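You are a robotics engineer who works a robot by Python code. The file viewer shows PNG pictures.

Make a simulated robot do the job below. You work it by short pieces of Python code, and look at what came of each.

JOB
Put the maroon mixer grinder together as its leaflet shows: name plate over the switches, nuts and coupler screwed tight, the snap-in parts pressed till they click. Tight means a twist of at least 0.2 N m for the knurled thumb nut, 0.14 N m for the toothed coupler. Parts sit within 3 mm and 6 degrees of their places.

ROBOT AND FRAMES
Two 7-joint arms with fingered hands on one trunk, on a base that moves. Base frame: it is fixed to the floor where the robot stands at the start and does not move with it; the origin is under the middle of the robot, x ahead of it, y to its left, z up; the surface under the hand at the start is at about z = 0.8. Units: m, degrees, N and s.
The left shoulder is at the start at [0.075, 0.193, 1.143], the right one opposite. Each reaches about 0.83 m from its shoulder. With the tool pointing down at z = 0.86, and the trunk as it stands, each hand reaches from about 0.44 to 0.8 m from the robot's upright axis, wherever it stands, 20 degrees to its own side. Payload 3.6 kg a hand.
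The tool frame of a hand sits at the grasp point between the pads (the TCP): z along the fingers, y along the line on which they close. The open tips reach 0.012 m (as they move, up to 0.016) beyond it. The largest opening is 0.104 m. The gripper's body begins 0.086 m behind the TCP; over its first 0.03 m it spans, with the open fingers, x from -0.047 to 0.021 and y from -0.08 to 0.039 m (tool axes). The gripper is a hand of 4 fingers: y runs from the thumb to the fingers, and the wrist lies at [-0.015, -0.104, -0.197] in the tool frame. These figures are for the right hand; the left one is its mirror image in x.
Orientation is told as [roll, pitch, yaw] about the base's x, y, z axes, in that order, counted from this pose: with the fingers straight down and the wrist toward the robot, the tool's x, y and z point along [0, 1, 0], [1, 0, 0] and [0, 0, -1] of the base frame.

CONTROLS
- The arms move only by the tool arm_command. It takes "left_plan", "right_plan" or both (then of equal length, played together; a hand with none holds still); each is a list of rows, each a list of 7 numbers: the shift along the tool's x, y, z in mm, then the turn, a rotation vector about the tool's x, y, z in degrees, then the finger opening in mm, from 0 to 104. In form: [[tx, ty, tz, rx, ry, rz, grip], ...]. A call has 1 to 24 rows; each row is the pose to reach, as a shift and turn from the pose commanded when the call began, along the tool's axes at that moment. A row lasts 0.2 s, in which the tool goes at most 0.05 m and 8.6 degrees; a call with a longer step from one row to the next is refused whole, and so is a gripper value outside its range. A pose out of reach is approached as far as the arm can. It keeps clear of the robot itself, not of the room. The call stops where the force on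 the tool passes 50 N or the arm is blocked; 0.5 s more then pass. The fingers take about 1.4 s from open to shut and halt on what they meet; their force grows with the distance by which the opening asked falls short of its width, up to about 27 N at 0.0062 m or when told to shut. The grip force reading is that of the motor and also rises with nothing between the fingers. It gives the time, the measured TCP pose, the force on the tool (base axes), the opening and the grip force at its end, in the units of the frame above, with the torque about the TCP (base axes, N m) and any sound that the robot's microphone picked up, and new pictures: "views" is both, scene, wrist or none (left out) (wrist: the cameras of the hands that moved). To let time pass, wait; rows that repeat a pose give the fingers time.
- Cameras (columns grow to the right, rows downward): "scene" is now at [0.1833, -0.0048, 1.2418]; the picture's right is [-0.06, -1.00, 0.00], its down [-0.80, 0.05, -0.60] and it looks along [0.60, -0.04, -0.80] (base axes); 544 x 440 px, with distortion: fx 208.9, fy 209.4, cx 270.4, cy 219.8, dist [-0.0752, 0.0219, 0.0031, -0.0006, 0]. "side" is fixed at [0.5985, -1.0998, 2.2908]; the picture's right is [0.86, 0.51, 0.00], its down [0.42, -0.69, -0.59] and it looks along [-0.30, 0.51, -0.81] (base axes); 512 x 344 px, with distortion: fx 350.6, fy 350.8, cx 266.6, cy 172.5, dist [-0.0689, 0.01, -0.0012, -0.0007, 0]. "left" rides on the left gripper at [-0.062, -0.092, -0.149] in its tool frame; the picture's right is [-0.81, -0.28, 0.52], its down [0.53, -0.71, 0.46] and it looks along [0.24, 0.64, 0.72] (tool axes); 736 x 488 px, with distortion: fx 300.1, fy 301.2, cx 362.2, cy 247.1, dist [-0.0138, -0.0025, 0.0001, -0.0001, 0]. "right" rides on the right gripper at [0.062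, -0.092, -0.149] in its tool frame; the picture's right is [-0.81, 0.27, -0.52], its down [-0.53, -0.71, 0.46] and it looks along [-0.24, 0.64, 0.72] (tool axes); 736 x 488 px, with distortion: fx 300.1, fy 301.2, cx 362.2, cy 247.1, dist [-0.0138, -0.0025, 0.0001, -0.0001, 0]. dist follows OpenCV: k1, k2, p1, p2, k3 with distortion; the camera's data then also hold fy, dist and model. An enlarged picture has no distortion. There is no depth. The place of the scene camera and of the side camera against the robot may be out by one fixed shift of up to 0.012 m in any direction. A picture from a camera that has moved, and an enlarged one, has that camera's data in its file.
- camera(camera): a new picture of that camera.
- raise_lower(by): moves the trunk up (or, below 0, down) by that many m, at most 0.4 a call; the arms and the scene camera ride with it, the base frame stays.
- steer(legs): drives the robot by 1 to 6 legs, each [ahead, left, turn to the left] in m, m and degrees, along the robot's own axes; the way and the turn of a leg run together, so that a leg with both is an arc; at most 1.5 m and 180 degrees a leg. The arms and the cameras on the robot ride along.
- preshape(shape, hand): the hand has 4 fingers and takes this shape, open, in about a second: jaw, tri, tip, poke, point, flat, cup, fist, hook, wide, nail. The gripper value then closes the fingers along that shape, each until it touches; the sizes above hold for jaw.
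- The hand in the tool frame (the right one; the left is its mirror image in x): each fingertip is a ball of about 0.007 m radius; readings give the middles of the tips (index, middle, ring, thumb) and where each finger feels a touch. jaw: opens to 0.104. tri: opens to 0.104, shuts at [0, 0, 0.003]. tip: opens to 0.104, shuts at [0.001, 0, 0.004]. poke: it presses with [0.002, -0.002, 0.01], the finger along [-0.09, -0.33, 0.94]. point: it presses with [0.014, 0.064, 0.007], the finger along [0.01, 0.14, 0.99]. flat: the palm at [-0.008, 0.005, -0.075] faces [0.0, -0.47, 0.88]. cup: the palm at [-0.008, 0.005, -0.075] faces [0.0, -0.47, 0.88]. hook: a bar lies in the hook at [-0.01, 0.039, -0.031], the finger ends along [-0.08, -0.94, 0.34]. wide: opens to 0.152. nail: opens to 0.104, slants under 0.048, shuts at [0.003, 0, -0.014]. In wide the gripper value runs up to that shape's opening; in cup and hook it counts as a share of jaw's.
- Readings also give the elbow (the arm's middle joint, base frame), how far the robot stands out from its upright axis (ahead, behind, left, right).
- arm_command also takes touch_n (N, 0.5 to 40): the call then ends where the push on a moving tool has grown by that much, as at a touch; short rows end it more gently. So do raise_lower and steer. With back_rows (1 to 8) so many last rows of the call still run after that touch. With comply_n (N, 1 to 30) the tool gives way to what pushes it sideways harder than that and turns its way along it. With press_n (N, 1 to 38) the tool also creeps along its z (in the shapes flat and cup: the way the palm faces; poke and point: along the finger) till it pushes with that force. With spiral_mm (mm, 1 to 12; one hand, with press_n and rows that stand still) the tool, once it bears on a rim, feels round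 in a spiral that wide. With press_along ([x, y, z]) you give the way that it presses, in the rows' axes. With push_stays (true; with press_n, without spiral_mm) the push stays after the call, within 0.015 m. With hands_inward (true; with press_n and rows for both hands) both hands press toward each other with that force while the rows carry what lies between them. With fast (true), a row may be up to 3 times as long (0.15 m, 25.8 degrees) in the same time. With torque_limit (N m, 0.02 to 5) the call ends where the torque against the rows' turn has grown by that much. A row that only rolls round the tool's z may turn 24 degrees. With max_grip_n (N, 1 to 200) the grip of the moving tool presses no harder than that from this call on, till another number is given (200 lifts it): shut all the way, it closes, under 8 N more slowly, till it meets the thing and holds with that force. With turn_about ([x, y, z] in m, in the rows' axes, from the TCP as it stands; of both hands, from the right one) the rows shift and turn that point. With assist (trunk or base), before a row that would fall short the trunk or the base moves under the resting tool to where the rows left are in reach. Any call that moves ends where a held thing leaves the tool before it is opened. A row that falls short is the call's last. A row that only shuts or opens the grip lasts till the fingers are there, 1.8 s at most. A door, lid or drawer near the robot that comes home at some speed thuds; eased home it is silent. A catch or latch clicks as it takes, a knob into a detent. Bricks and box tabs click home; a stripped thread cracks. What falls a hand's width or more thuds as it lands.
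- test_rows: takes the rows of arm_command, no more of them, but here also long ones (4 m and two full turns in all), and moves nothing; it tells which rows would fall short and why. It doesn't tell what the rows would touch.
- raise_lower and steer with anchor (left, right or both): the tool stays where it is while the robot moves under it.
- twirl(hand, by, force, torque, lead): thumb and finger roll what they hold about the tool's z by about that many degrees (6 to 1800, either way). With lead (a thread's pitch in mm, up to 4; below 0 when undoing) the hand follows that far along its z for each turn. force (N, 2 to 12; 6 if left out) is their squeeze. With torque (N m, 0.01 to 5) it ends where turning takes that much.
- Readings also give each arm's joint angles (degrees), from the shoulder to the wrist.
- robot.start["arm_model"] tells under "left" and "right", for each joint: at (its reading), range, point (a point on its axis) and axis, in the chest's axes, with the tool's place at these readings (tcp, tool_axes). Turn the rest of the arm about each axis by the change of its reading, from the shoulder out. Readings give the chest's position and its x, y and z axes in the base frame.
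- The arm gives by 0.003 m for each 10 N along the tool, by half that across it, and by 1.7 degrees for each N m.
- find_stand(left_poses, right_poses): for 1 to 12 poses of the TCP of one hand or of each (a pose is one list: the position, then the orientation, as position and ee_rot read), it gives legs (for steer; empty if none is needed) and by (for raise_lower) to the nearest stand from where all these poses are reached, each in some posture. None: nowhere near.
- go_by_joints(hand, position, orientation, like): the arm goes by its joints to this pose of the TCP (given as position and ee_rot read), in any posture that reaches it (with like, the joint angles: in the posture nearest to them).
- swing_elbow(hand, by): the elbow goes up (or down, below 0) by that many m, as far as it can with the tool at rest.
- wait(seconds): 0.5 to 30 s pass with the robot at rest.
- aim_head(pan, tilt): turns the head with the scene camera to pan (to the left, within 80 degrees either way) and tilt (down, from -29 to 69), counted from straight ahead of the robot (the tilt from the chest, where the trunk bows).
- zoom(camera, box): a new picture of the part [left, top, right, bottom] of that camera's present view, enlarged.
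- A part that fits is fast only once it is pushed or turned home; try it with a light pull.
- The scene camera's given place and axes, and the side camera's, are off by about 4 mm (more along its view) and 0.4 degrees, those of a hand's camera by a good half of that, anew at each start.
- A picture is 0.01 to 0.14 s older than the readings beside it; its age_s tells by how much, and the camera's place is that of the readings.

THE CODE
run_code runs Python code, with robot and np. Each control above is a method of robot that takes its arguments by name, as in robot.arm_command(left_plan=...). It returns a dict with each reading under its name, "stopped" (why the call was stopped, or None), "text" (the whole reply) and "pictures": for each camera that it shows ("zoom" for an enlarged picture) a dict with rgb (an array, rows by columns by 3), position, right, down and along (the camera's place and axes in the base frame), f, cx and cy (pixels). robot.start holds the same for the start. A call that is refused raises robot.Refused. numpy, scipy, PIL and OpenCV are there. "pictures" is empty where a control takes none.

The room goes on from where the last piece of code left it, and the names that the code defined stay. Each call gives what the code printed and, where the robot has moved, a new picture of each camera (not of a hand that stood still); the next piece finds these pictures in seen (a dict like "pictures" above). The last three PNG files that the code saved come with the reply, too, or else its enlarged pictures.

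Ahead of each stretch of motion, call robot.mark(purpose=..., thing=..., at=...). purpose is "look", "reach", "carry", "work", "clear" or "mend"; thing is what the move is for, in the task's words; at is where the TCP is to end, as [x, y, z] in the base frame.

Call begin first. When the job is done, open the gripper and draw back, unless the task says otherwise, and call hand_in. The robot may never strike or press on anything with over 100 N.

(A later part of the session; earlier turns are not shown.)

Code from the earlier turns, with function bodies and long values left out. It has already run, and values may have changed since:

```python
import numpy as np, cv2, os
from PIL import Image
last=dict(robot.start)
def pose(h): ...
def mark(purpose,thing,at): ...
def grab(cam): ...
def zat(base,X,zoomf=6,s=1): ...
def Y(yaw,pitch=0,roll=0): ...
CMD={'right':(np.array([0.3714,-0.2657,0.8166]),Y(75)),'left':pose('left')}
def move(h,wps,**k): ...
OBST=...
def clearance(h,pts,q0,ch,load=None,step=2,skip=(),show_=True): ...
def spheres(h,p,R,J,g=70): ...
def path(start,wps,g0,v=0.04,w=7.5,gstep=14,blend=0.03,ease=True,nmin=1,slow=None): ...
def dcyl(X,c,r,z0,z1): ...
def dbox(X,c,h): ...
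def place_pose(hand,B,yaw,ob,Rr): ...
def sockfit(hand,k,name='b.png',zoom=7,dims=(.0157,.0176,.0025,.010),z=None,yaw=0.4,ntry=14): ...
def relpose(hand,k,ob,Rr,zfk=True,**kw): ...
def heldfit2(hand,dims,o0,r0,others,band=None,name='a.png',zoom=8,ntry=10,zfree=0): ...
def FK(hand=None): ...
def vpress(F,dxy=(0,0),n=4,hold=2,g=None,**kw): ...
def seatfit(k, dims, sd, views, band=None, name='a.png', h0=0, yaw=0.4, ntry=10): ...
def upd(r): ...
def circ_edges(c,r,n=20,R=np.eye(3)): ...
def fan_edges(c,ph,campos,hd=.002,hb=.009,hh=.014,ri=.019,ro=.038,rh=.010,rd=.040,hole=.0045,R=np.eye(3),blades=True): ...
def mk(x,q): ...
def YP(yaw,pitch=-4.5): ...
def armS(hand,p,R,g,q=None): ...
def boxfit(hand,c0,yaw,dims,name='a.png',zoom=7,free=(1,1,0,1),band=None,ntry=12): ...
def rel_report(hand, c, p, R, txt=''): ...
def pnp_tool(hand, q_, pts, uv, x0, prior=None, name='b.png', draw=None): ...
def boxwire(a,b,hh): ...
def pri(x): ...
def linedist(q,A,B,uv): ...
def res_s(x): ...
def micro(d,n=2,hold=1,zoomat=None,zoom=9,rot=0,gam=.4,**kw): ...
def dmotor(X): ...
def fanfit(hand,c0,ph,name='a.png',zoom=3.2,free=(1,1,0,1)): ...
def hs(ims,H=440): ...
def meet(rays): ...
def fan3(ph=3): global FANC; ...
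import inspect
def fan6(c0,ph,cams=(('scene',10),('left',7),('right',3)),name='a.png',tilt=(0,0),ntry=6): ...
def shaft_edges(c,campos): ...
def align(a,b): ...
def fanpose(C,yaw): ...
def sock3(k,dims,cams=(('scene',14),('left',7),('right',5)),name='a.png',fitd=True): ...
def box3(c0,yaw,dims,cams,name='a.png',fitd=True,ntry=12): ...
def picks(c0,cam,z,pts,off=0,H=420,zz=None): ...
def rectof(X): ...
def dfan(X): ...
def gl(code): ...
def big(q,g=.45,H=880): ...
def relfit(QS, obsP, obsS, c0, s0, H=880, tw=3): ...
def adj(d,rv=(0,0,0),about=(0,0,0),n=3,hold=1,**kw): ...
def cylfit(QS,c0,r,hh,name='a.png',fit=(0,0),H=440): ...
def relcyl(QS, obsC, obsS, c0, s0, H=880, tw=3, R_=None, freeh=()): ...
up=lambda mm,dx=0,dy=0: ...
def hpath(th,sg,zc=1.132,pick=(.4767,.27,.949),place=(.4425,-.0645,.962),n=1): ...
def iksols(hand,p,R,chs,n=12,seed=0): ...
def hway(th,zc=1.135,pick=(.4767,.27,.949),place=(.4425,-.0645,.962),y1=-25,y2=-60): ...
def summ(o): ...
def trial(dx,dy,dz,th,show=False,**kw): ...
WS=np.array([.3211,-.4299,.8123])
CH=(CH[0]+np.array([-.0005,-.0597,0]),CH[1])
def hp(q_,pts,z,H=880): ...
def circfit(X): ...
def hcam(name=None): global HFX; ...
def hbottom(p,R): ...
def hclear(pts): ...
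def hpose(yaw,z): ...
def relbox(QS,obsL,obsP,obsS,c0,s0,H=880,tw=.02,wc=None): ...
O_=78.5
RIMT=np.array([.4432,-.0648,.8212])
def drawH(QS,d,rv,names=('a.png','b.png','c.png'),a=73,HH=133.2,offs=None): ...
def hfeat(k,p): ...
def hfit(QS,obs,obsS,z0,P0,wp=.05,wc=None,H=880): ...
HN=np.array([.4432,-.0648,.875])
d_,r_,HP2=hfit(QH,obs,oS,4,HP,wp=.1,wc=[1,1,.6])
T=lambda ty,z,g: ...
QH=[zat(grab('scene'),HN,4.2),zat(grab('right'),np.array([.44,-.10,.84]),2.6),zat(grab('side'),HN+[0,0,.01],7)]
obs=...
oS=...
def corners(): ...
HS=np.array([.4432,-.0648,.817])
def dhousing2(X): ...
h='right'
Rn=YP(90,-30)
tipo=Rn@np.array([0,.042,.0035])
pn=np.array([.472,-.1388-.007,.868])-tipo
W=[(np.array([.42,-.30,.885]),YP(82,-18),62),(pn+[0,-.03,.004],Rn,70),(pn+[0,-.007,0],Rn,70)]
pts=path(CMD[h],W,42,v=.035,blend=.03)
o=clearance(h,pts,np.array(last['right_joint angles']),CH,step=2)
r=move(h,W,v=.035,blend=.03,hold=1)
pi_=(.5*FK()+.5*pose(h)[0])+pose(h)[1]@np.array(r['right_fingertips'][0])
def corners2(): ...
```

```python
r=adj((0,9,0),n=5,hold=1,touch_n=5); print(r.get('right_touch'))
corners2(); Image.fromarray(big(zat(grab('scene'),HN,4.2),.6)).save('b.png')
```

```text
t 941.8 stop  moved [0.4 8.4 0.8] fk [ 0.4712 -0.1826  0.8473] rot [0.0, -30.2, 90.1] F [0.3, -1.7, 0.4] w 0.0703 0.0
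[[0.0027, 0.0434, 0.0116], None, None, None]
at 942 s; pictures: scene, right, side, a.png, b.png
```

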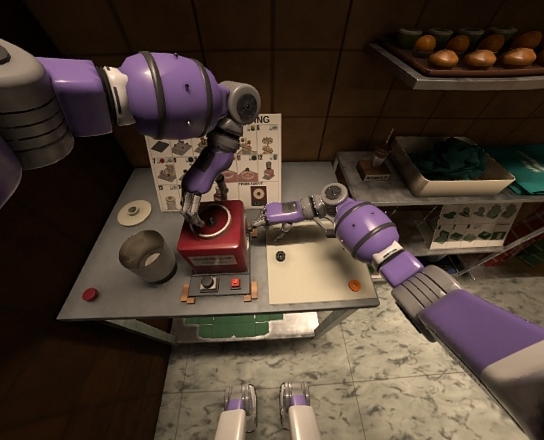

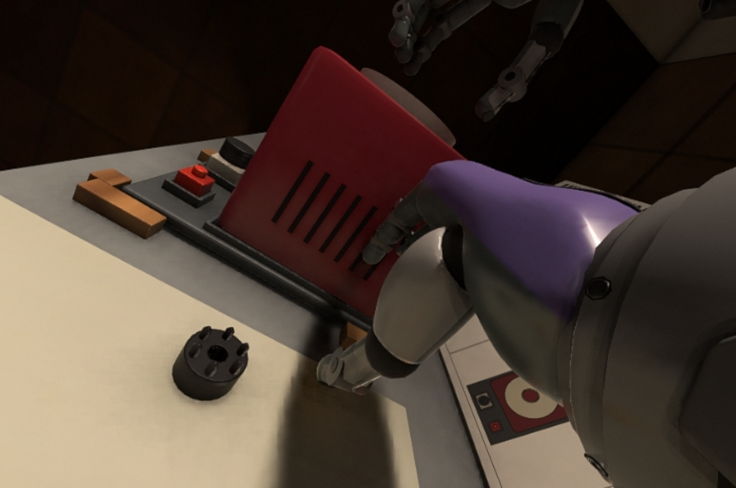

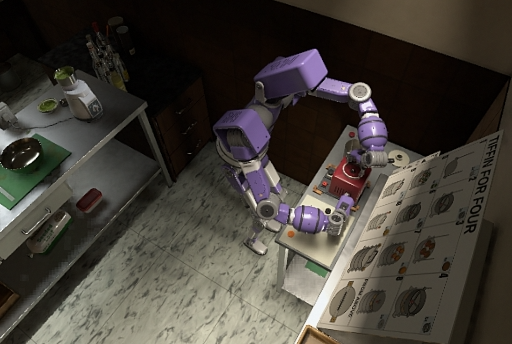

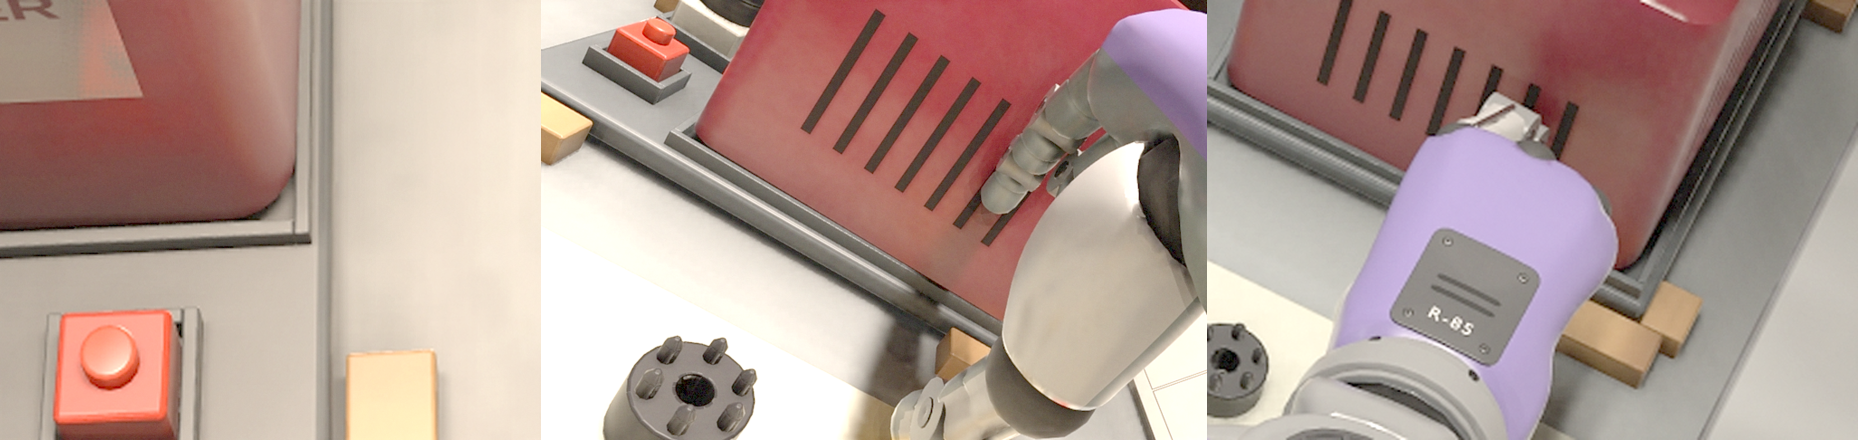

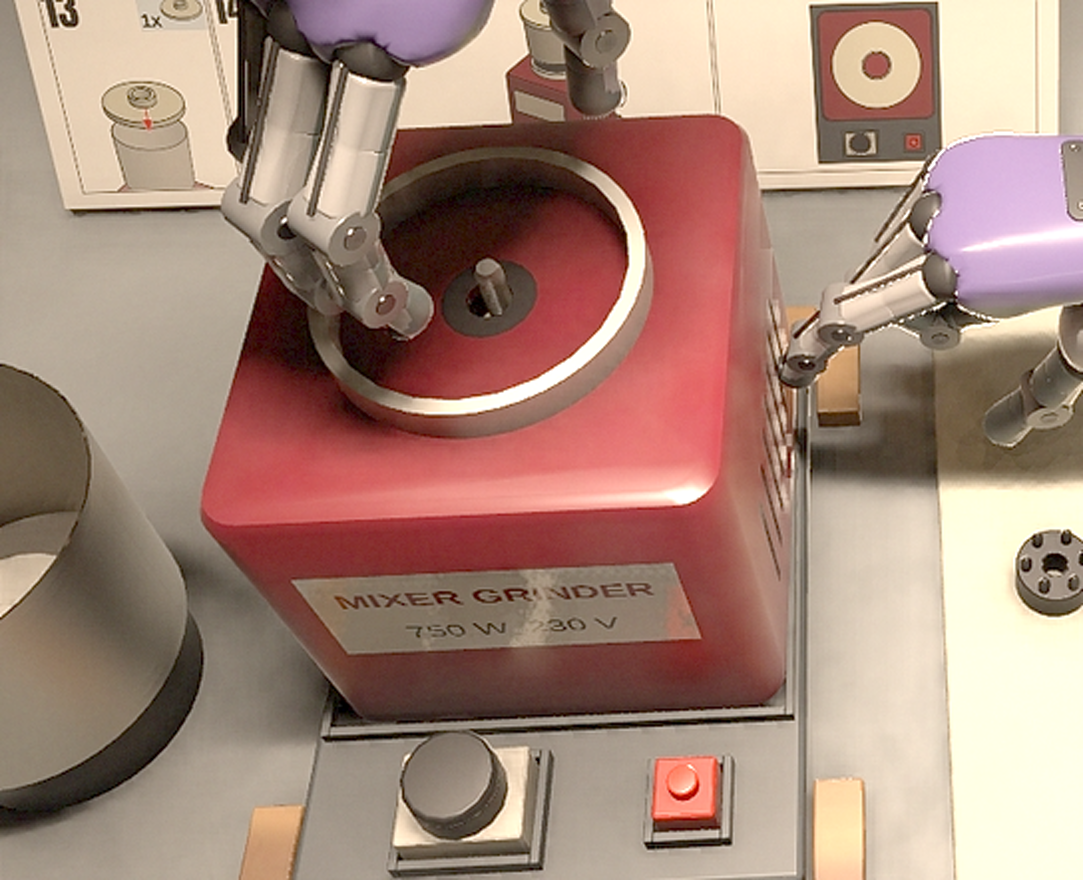

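```python
r=adj((0,2.6,-1),n=2,hold=2); print(r.get('right_touch'),[l for l in r['text'].split('\n') if l.startswith('right_mean')])
corners2(); Image.fromarray(big(zat(grab('scene'),HN,4.2),.6)).save('b.png')
```

```text
t 943.0 stop  moved [ 0.7  1.9 -1. ] fk [ 0.4719 -0.1807  0.8463] rot [0.1, -30.2, 90.1] F [0.6, -4.2, -0.1] w 0.0705 0.0
[[0.0035, 0.044, 0.0117], None, None, None] ['right_mean force: [0.34, -3.9, 0.09]']
at 943 s; pictures: scene, side, a.png, b.png
```

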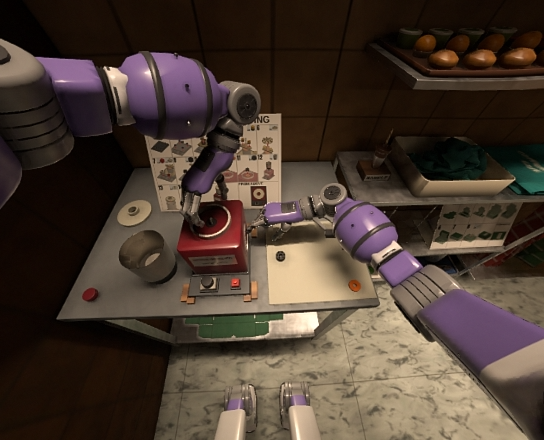

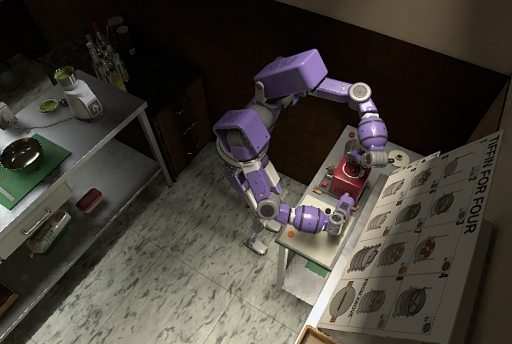

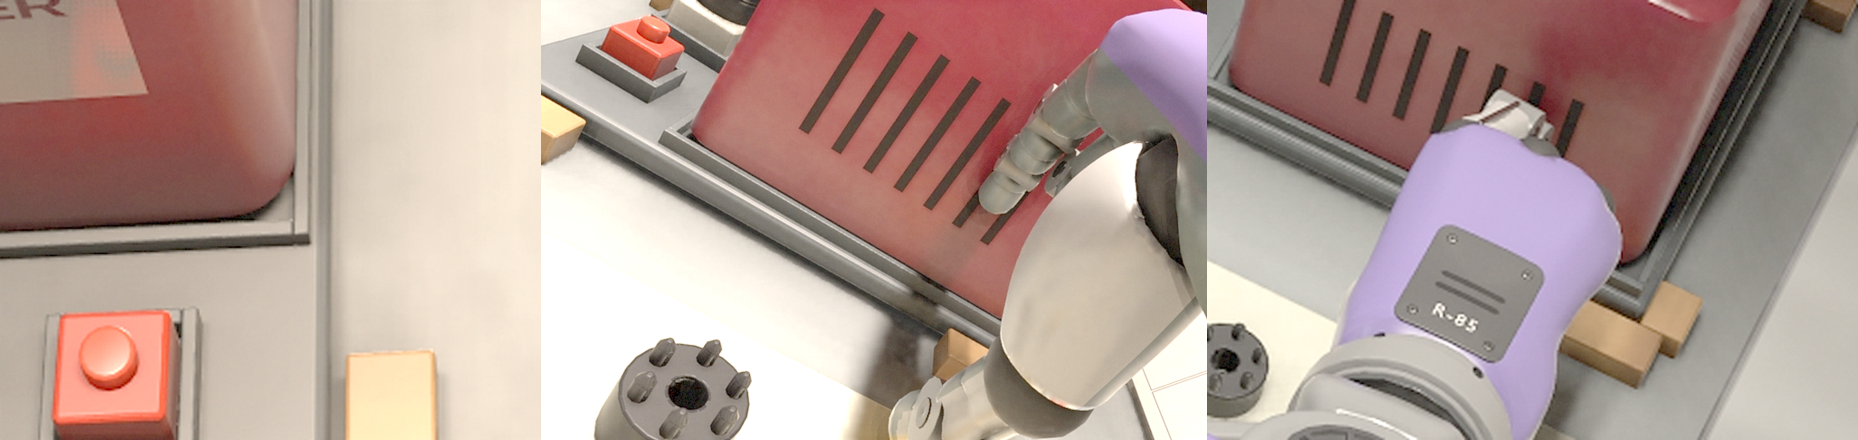

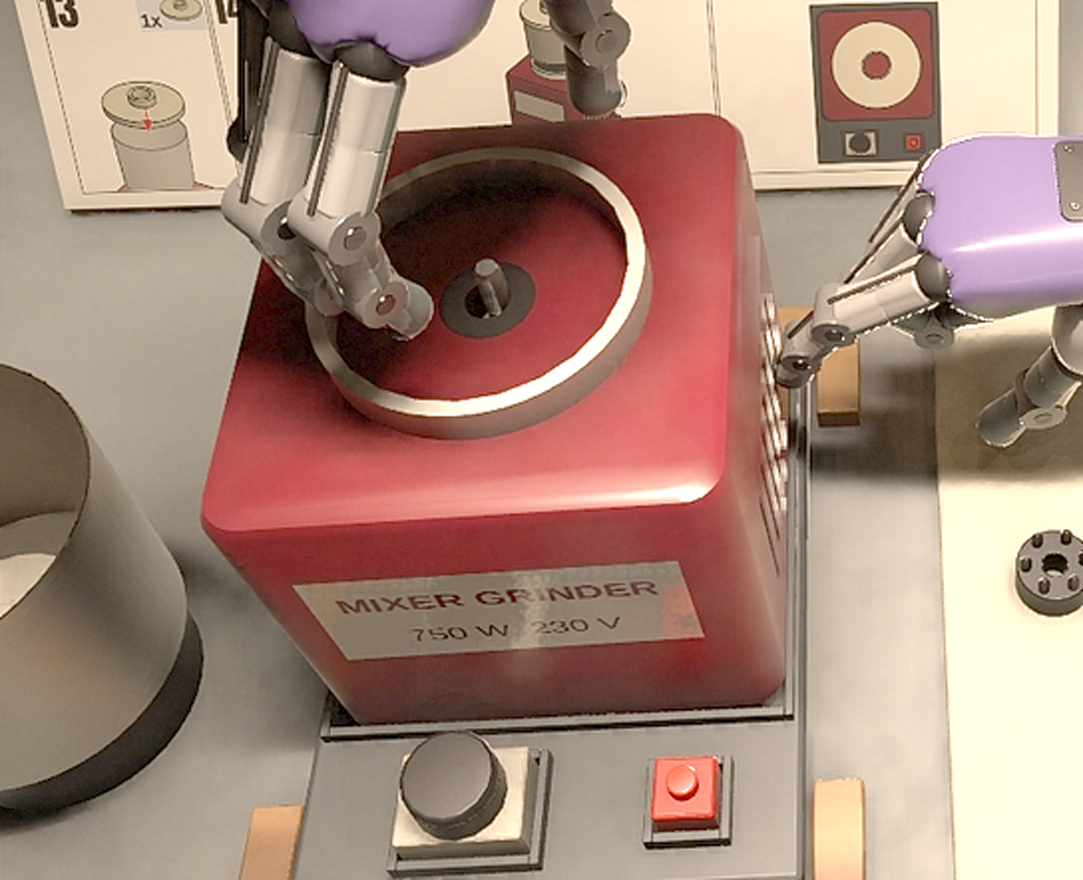

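```python
QH=[zat(grab('scene'),HN,4.2),zat(grab('side'),HN+[0,0,.01],7),zat(grab('left'),np.array([.50,-.065,.88]),1.5)]
Image.fromarray(big(QH[1],.6)).save('b.png'); Image.fromarray(big(QH[2],.5)).save('c.png')
ims=[zat(grab('scene'),RIMT+np.array([-.075,.07,0]),16),zat(grab('scene'),RIMT+np.array([-.075,-.07,0]),16),zat(grab('right'),RIMT+np.array([-.06,-.075,0]),8)]
Image.fromarray(hs([big(q_,.5) for q_ in ims],440)).save('a.png')
```

```text
at 943 s; pictures: b.png, c.png, a.png
```

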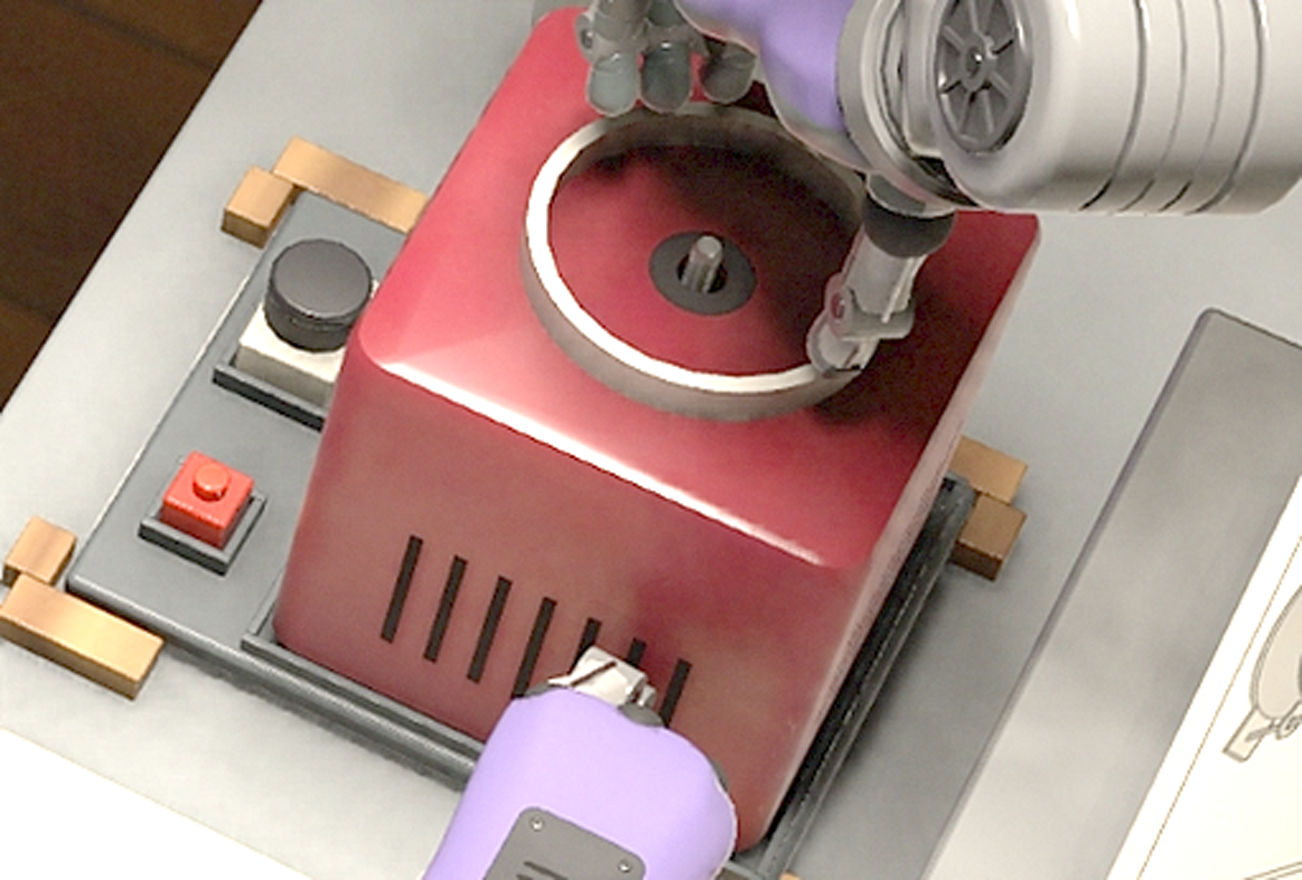

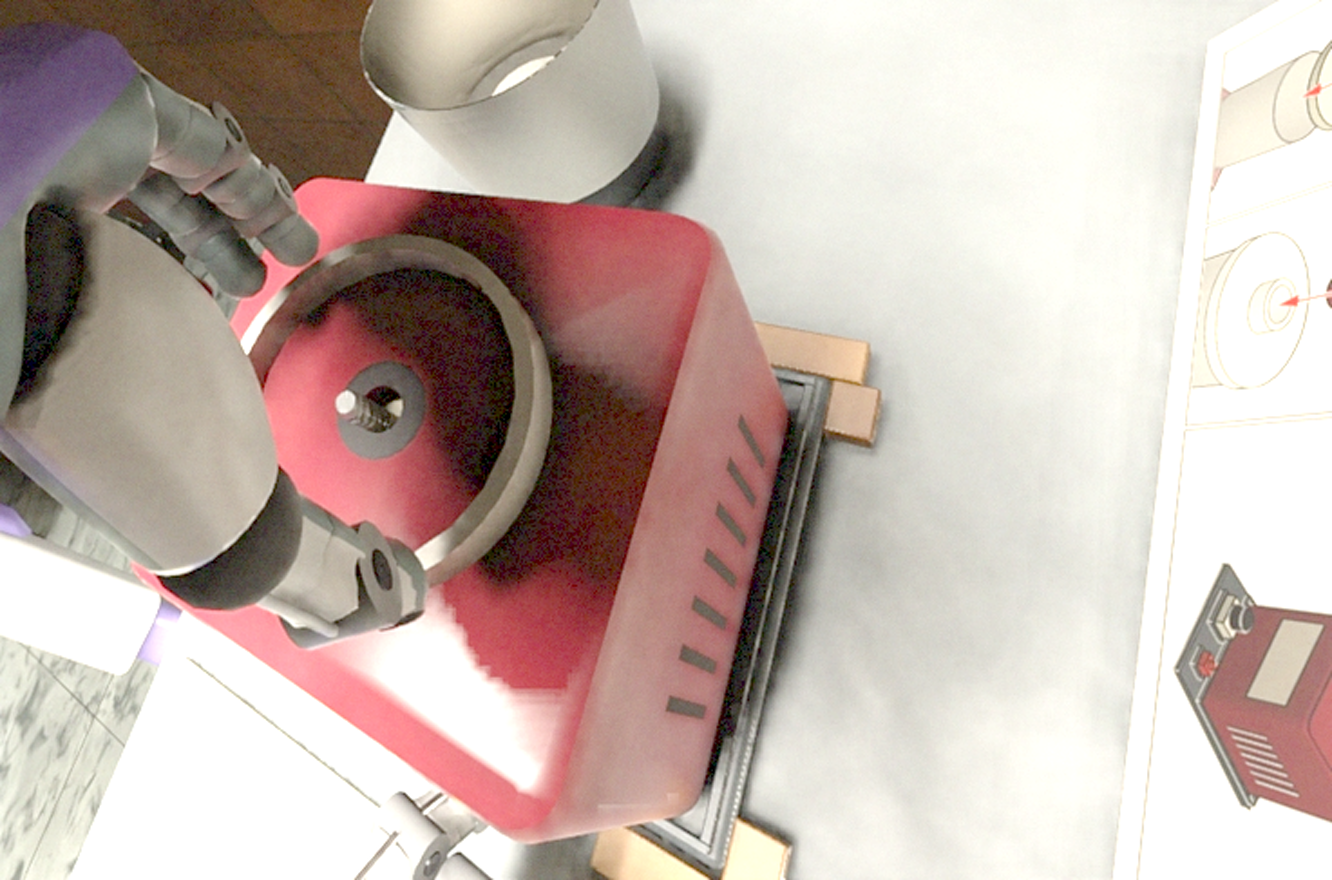

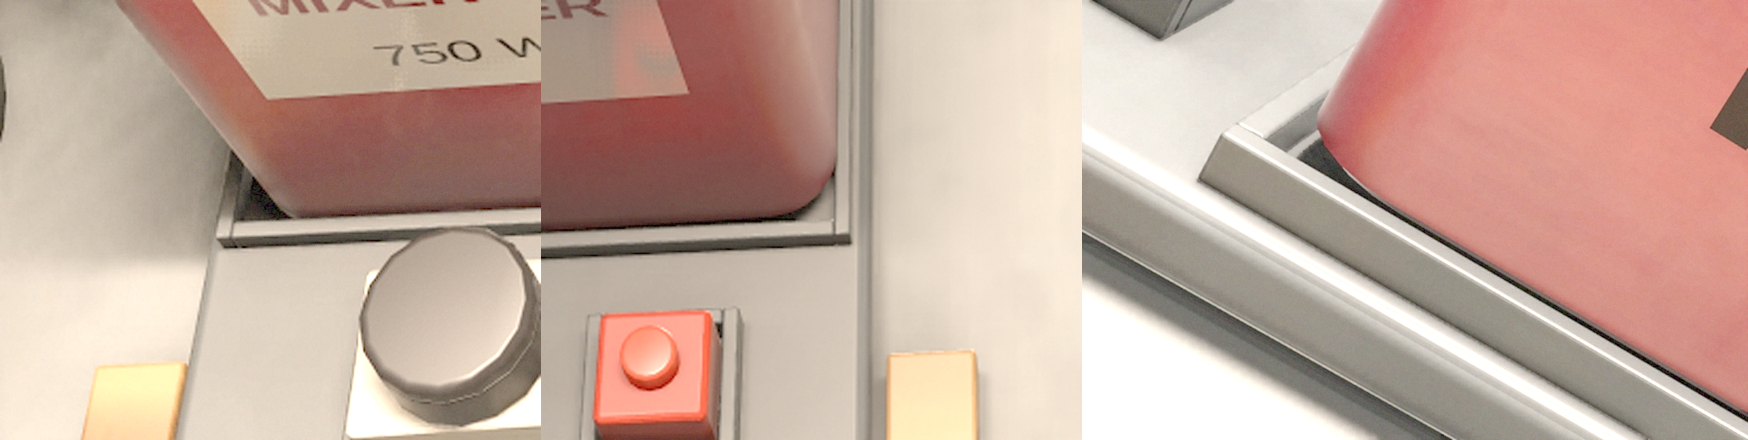

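```python
CMD[h]=(.5*FK()+.5*pose(h)[0],pose(h)[1]); pa,Ra=CMD[h]
Rn=YP(90,-40); tipo=Rn@np.array([0,.022,.0038]); pn=np.array([.418,-.1450,.860])-tipo
W=[(pa+[0,-.007,0],Ra,66),(np.array([.465,-.180,.851]),YP(90,-37),34),(pn+[0,-.007,0],Rn,30)]
pts=path(CMD[h],W,70,v=.02,blend=.005); o=clearance(h,pts,np.array(last['right_joint angles']),CH,step=1)
print(min((dcyl(X,np.array([.4173,-.2343,0]),.014,.8,.827)-r_,n_,i) for i,(p_,R_,g_) in enumerate(pts) for n_,X,r_ in spheres(h,p_,R_,o[i][3],g_)))
```

```text
0 [ 0.472 -0.186  0.848] [ 48  20 -34  67 100 -70 -87] e0 m43 elb [ 0.21 -0.46  1.01] housing/tip 4
1 [ 0.469 -0.184  0.849] [ 47  20 -32  66 102 -70 -89] e0 m43 elb [ 0.21 -0.46  1.01] housing/tip 8
2 [ 0.466 -0.181  0.85 ] [ 46  19 -31  65 104 -71 -91] e0 m42 elb [ 0.21 -0.46  1.01] housing/tip 11
3 [ 0.455 -0.178  0.851] [ 44  19 -30  68 105 -70 -92] e0 m42 elb [ 0.2  -0.46  1.  ] housing/tip 11
4 [ 0.437 -0.175  0.85 ] [ 40  20 -30  72 105 -69 -91] e0 m43 elb [ 0.18 -0.46  0.99] housing/tip 8
5 [ 0.424 -0.172  0.849] [ 38  21 -30  75 106 -68 -91] e0 m44 elb [ 0.17 -0.47  0.99] housing/tip 6
6 [ 0.418 -0.171  0.849] [ 37  21 -29  76 106 -68 -91] e0 m44 elb [ 0.16 -0.47  0.99] housing/tip 6
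  min: wall/tip@0 509, back/wrist@0 336, leaf/ringf@0 130, housing/tip@0 4, jar/tip@6 201, table/thenar@6 42, motor/pip@0 97, trunk/@6 136 | margin 42 err 0.1
(0.02005437320397986, 'thenar', 6)
at 943 s; pictures: none, as the robot has not moved
```

```python
r=move(h,W,v=.02,blend=.005,quiet=True); pi_=(.5*FK()+.5*pose(h)[0])+pose(h)[1]@np.array(r['right_fingertips'][0]); print('index',pi_)
dy=(-.1405-pi_[1])*1000; print(dy)
r=adj((0,dy,-.5),n=5,hold=2,touch_n=7); print(r.get('right_touch'),[l for l in r['text'].split('\n') if l.startswith('right_mean')])
Image.fromarray(big(zat(grab('scene'),HN,4.2),.6)).save('b.png')
ims=[zat(grab('scene'),RIMT+np.array([-.075,.07,0]),16),zat(grab('scene'),RIMT+np.array([-.075,-.07,0]),16),zat(grab('right'),RIMT+np.array([-.06,-.075,0]),6)]
Image.fromarray(hs([big(q_,.5) for q_ in ims],440)).save('a.png')
```

```text
index [ 0.4171 -0.1523  0.8584]
11.824982363571435
t 946.3 stop  moved [ 0.1 11.   1.2] fk [ 0.417  -0.16    0.8472] rot [-0.4, -39.7, 90.1] F [-0.5, -4.4, 0.0] w 0.0275 0.1
[[0.0029, 0.0276, 0.006], None, None, None] ['right_mean force: [-0.43, -3.7, 1.09]']
at 946 s; pictures: scene, right, side, b.png, a.png
```

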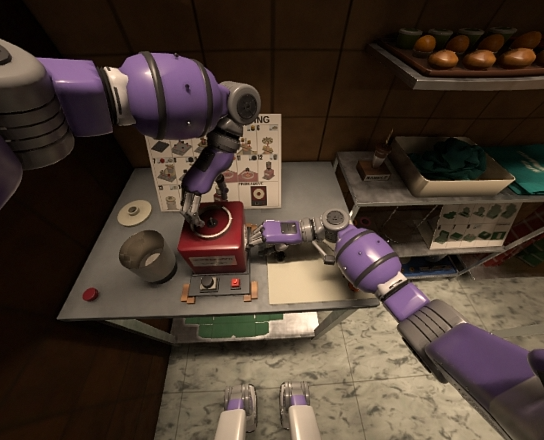

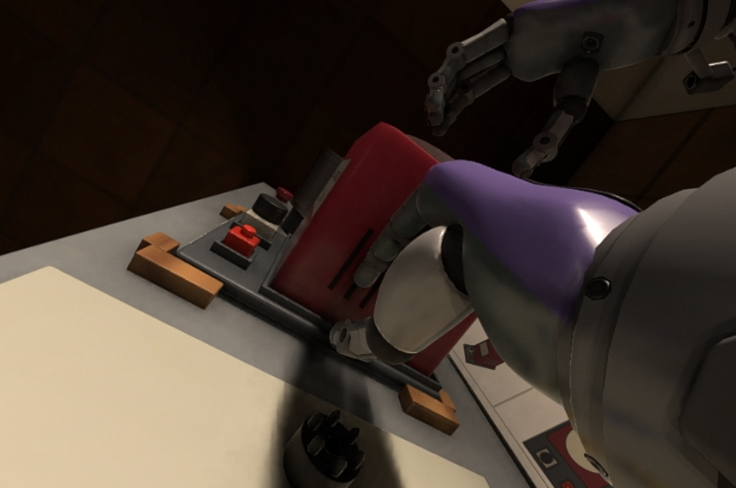

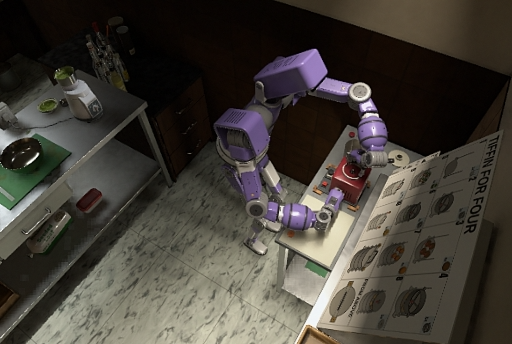

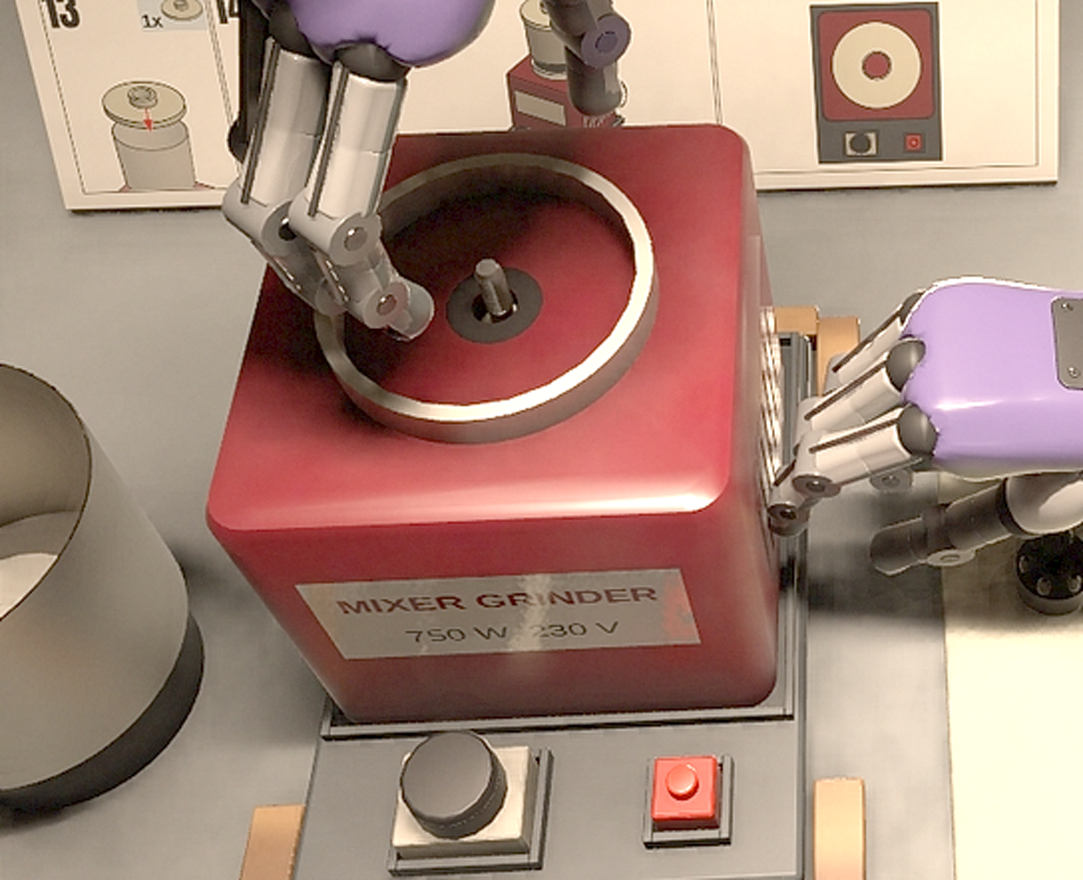

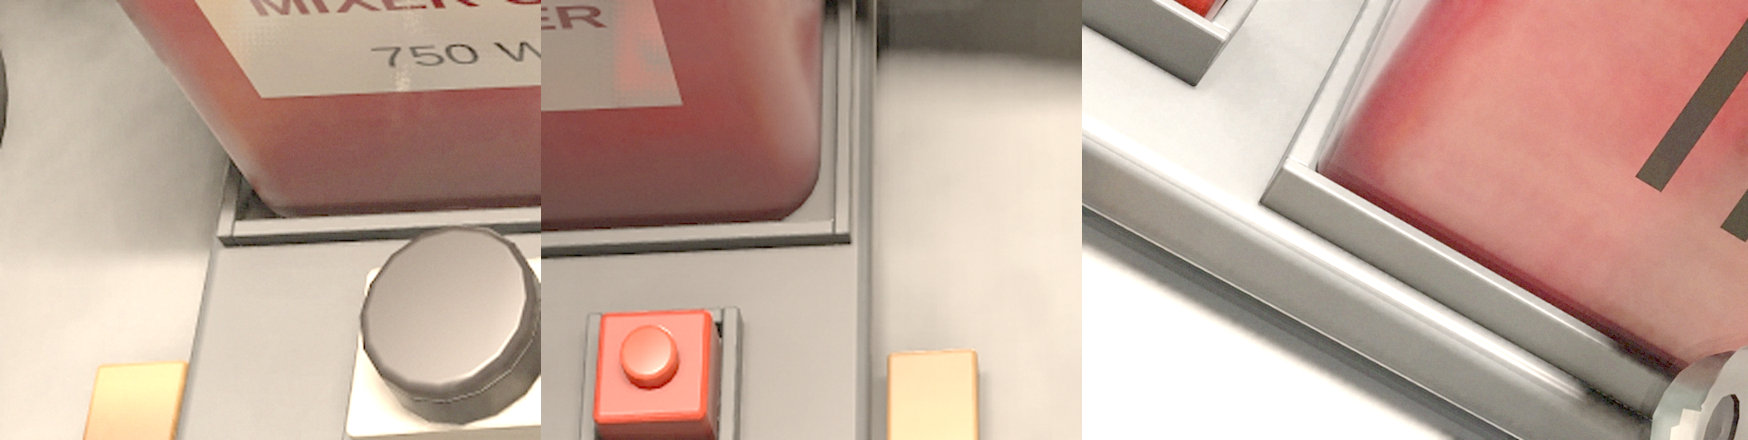

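```python
CMD[h]=(.5*FK()+.5*pose(h)[0],pose(h)[1]); pa,Ra=CMD[h]
mark('reach','washer',WS)
W=[(pa+[0,-.015,.006],Ra,30),(np.array([.40,-.24,.885]),YP(84,-22),36),(np.array([WS[0]+.004,WS[1]+.01,.872]),Y(70),42),(np.array([WS[0]+.002,WS[1],.85]),Y(70),42)]
pts=path(CMD[h],W,30,v=.04,blend=.02); o=clearance(h,pts,np.array(last['right_joint angles']),CH,show_=False)
dmin=min((dcyl(X,np.array([.4173,-.2343,0]),.014,.8,.827)-r_,n_,i) for i,(p_,R_,g_) in enumerate(pts) for n_,X,r_ in spheres(h,p_,R_,o[i][3],g_)); print(dmin)
if dmin[0]>.012:
    r=move(h,W,v=.04,blend=.02,hold=1)
    QH=[zat(grab('scene'),HN,4.2),zat(grab('right'),np.array([.44,-.10,.85]),2.6),zat(grab('side'),HN+[0,0,.01],7)]
    for q_,n_ in zip(QH,('a.png','b.png','c.png')): Image.fromarray(big(q_,.6)).save(n_)
```

```text
min: wall/tip@0 519, back/wrist@0 395, leaf/ringf@0 184, housing/tip@0 14, jar/tip@0 209, table/thenar@0 52, motor/pip@0 104, trunk/@0 140 | margin 26 err 0.1
(0.01950400213339723, 'tip', 1)
t=948.8 stop=None pos=[0.3245, -0.4281, 0.8488] rot=[0.2, -0.2, 70.3] F=[-1.1, 0.0, -0.1] T=[-0.01, 0.02, 0.03] w=0.0388 g=0.0
   q=[10.2, 68.1, -20.4, 114.4, 87.9, -49.2, -53.7] elbow=[0.0545, -0.6547, 1.1335]
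   > right joints allow a turn about the tool's z of: [160.0, -170.0]
   meas-cmd [ 1.4  1.8 -1.2]
at 949 s; pictures: scene, right, side, a.png, b.png, c.png
```

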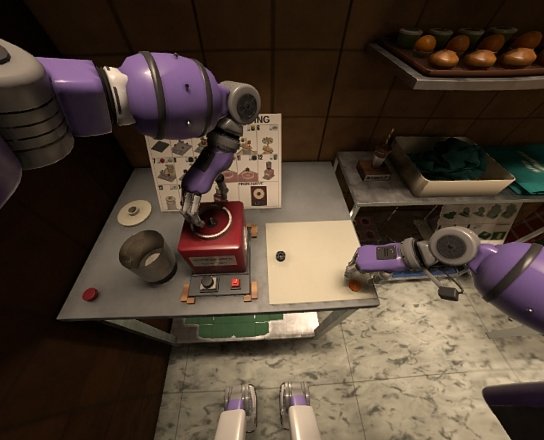

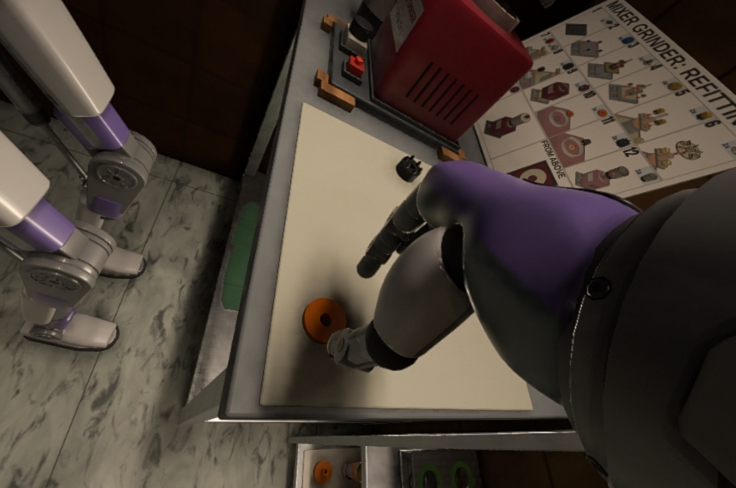

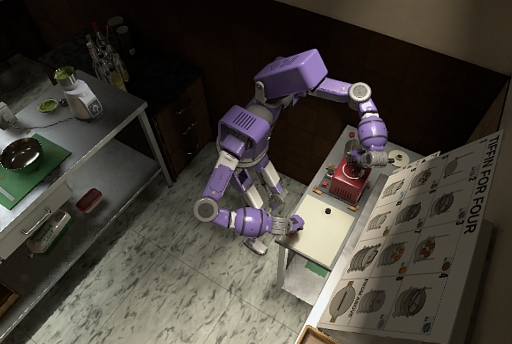

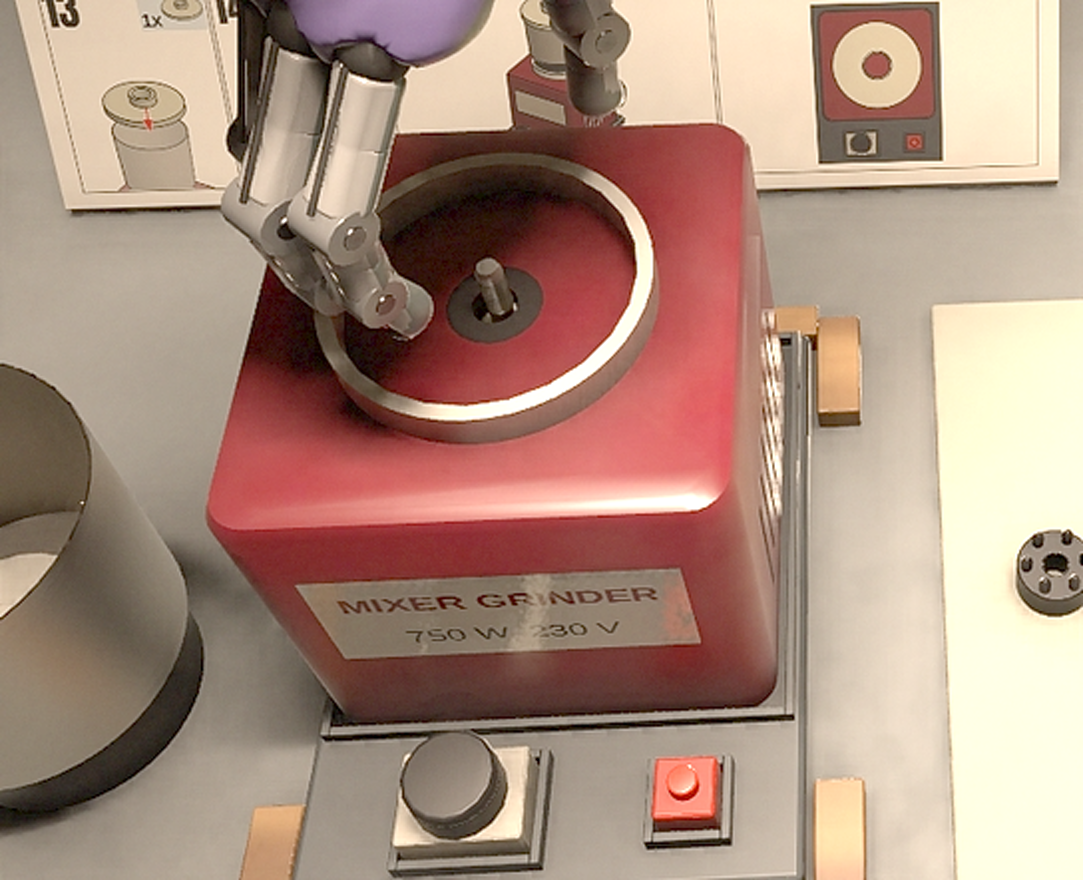

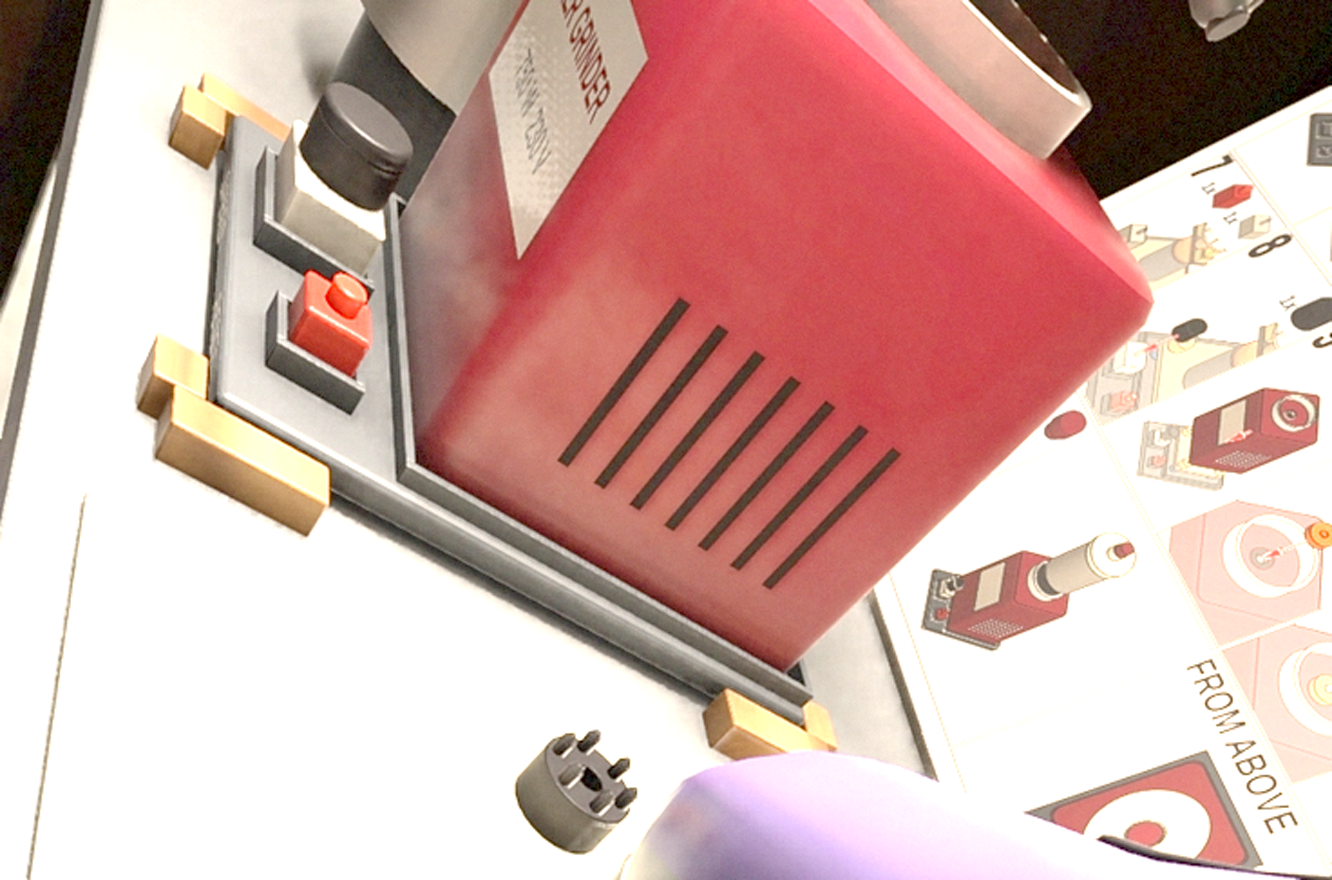

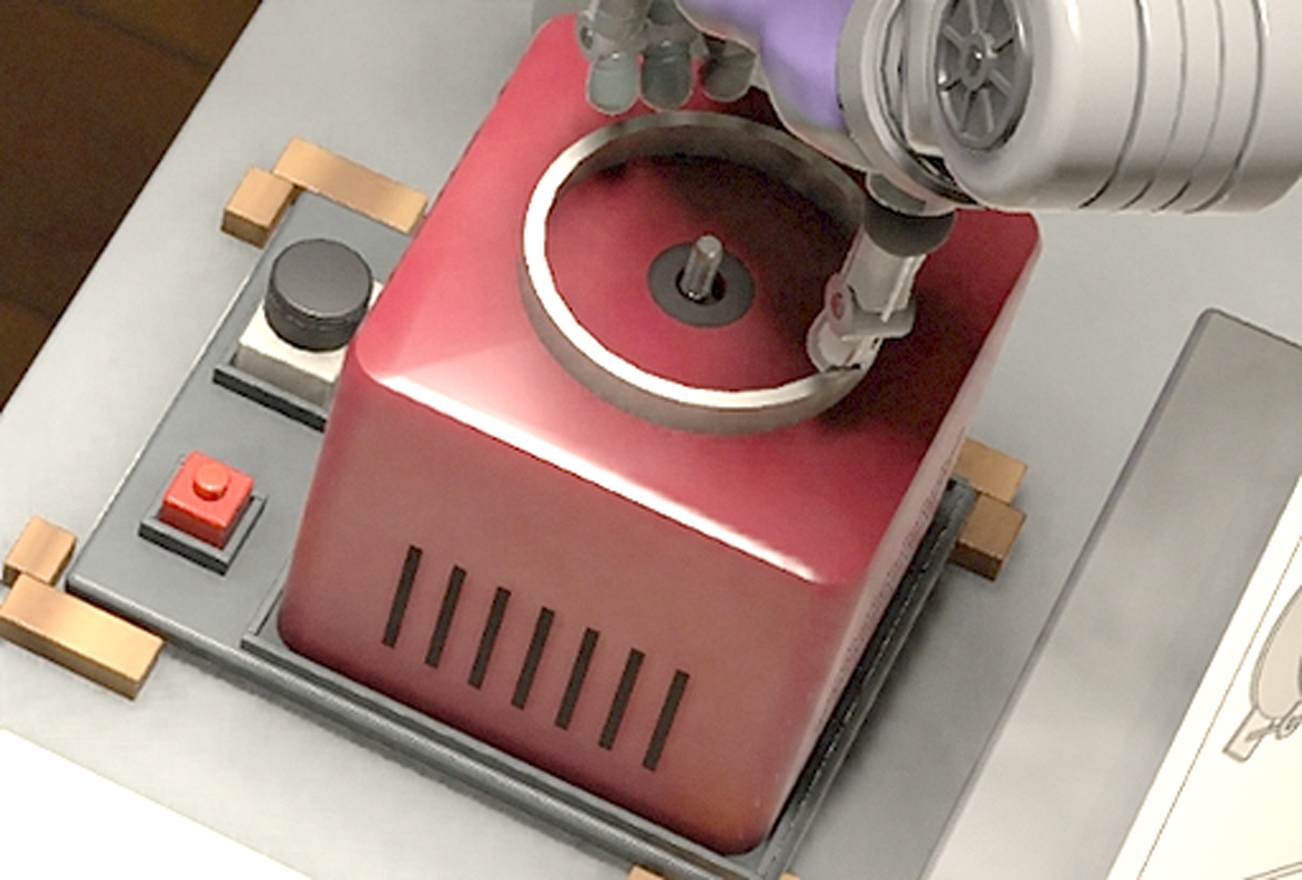

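```python
obs=[dict(FT=[(240,530),(690,512)],BT=[(405,132),(715,124)],LT=[(210,495),(258,300)],RT=[(730,480),(748,155)],hole=(494,305),p_lt=(296,584),p_rt=(681,568),p_rb=(700,643),p_lb=(344,659)),
     dict(v_nt=(684,300),v_nb=(564,464),v_ft=(895,451),v_fb=(770,587),p_rb=(519,260),p_rt=(649,55),p_lb=(489,70)),
     dict(RT=[(385,383),(800,578)],FT=[(363,315),(530,45)],BT=[(868,555),(1036,260)],hole=(701,284),v_nt=(414,547),v_nb=(388,644),v_ft=(683,673),v_fb=(651,769))]
oS=[[((-O_,O_,0),(323,738)),((-O_,-O_,0),(795,717)),((O_,-O_,0),(810,335))],[((-O_,-O_,0),(403,473)),((-O_,O_,0),(392,190)),((O_,-O_,0),(812,700))],[((-O_,-O_,0),(243,637)),((O_,O_,0),(975,485))]]
d_,r_,HP3=hfit(QH,obs,oS,-4,HP2,wp=.5,wc=[1,1,.6])
corners()
q_=zat(grab('right'),WS-[0,0,.003],7); Image.fromarray(big(q_,.7)).save('c.png')
```

```text
bottom - rim [-0.07  2.81 -3.93] rot [ 0.25 -0.17  0.35] top [ -0.5   2.2 130.1] seat yaw -0.33 off [ 1.   0.3  1.5 -2.4  1.3 -0.1] rms 0.56
{'ab': 74.3, 'at': 72.2, 'He': 133.7, 'Hh': 136.1, 'vx': 39.2, 'v1': 24.8, 'v2': 74.3, 'pw': 55.0, 'p1': 54.9, 'p2': 105.5}
at 949 s; pictures: a.png, b.png, c.png
```

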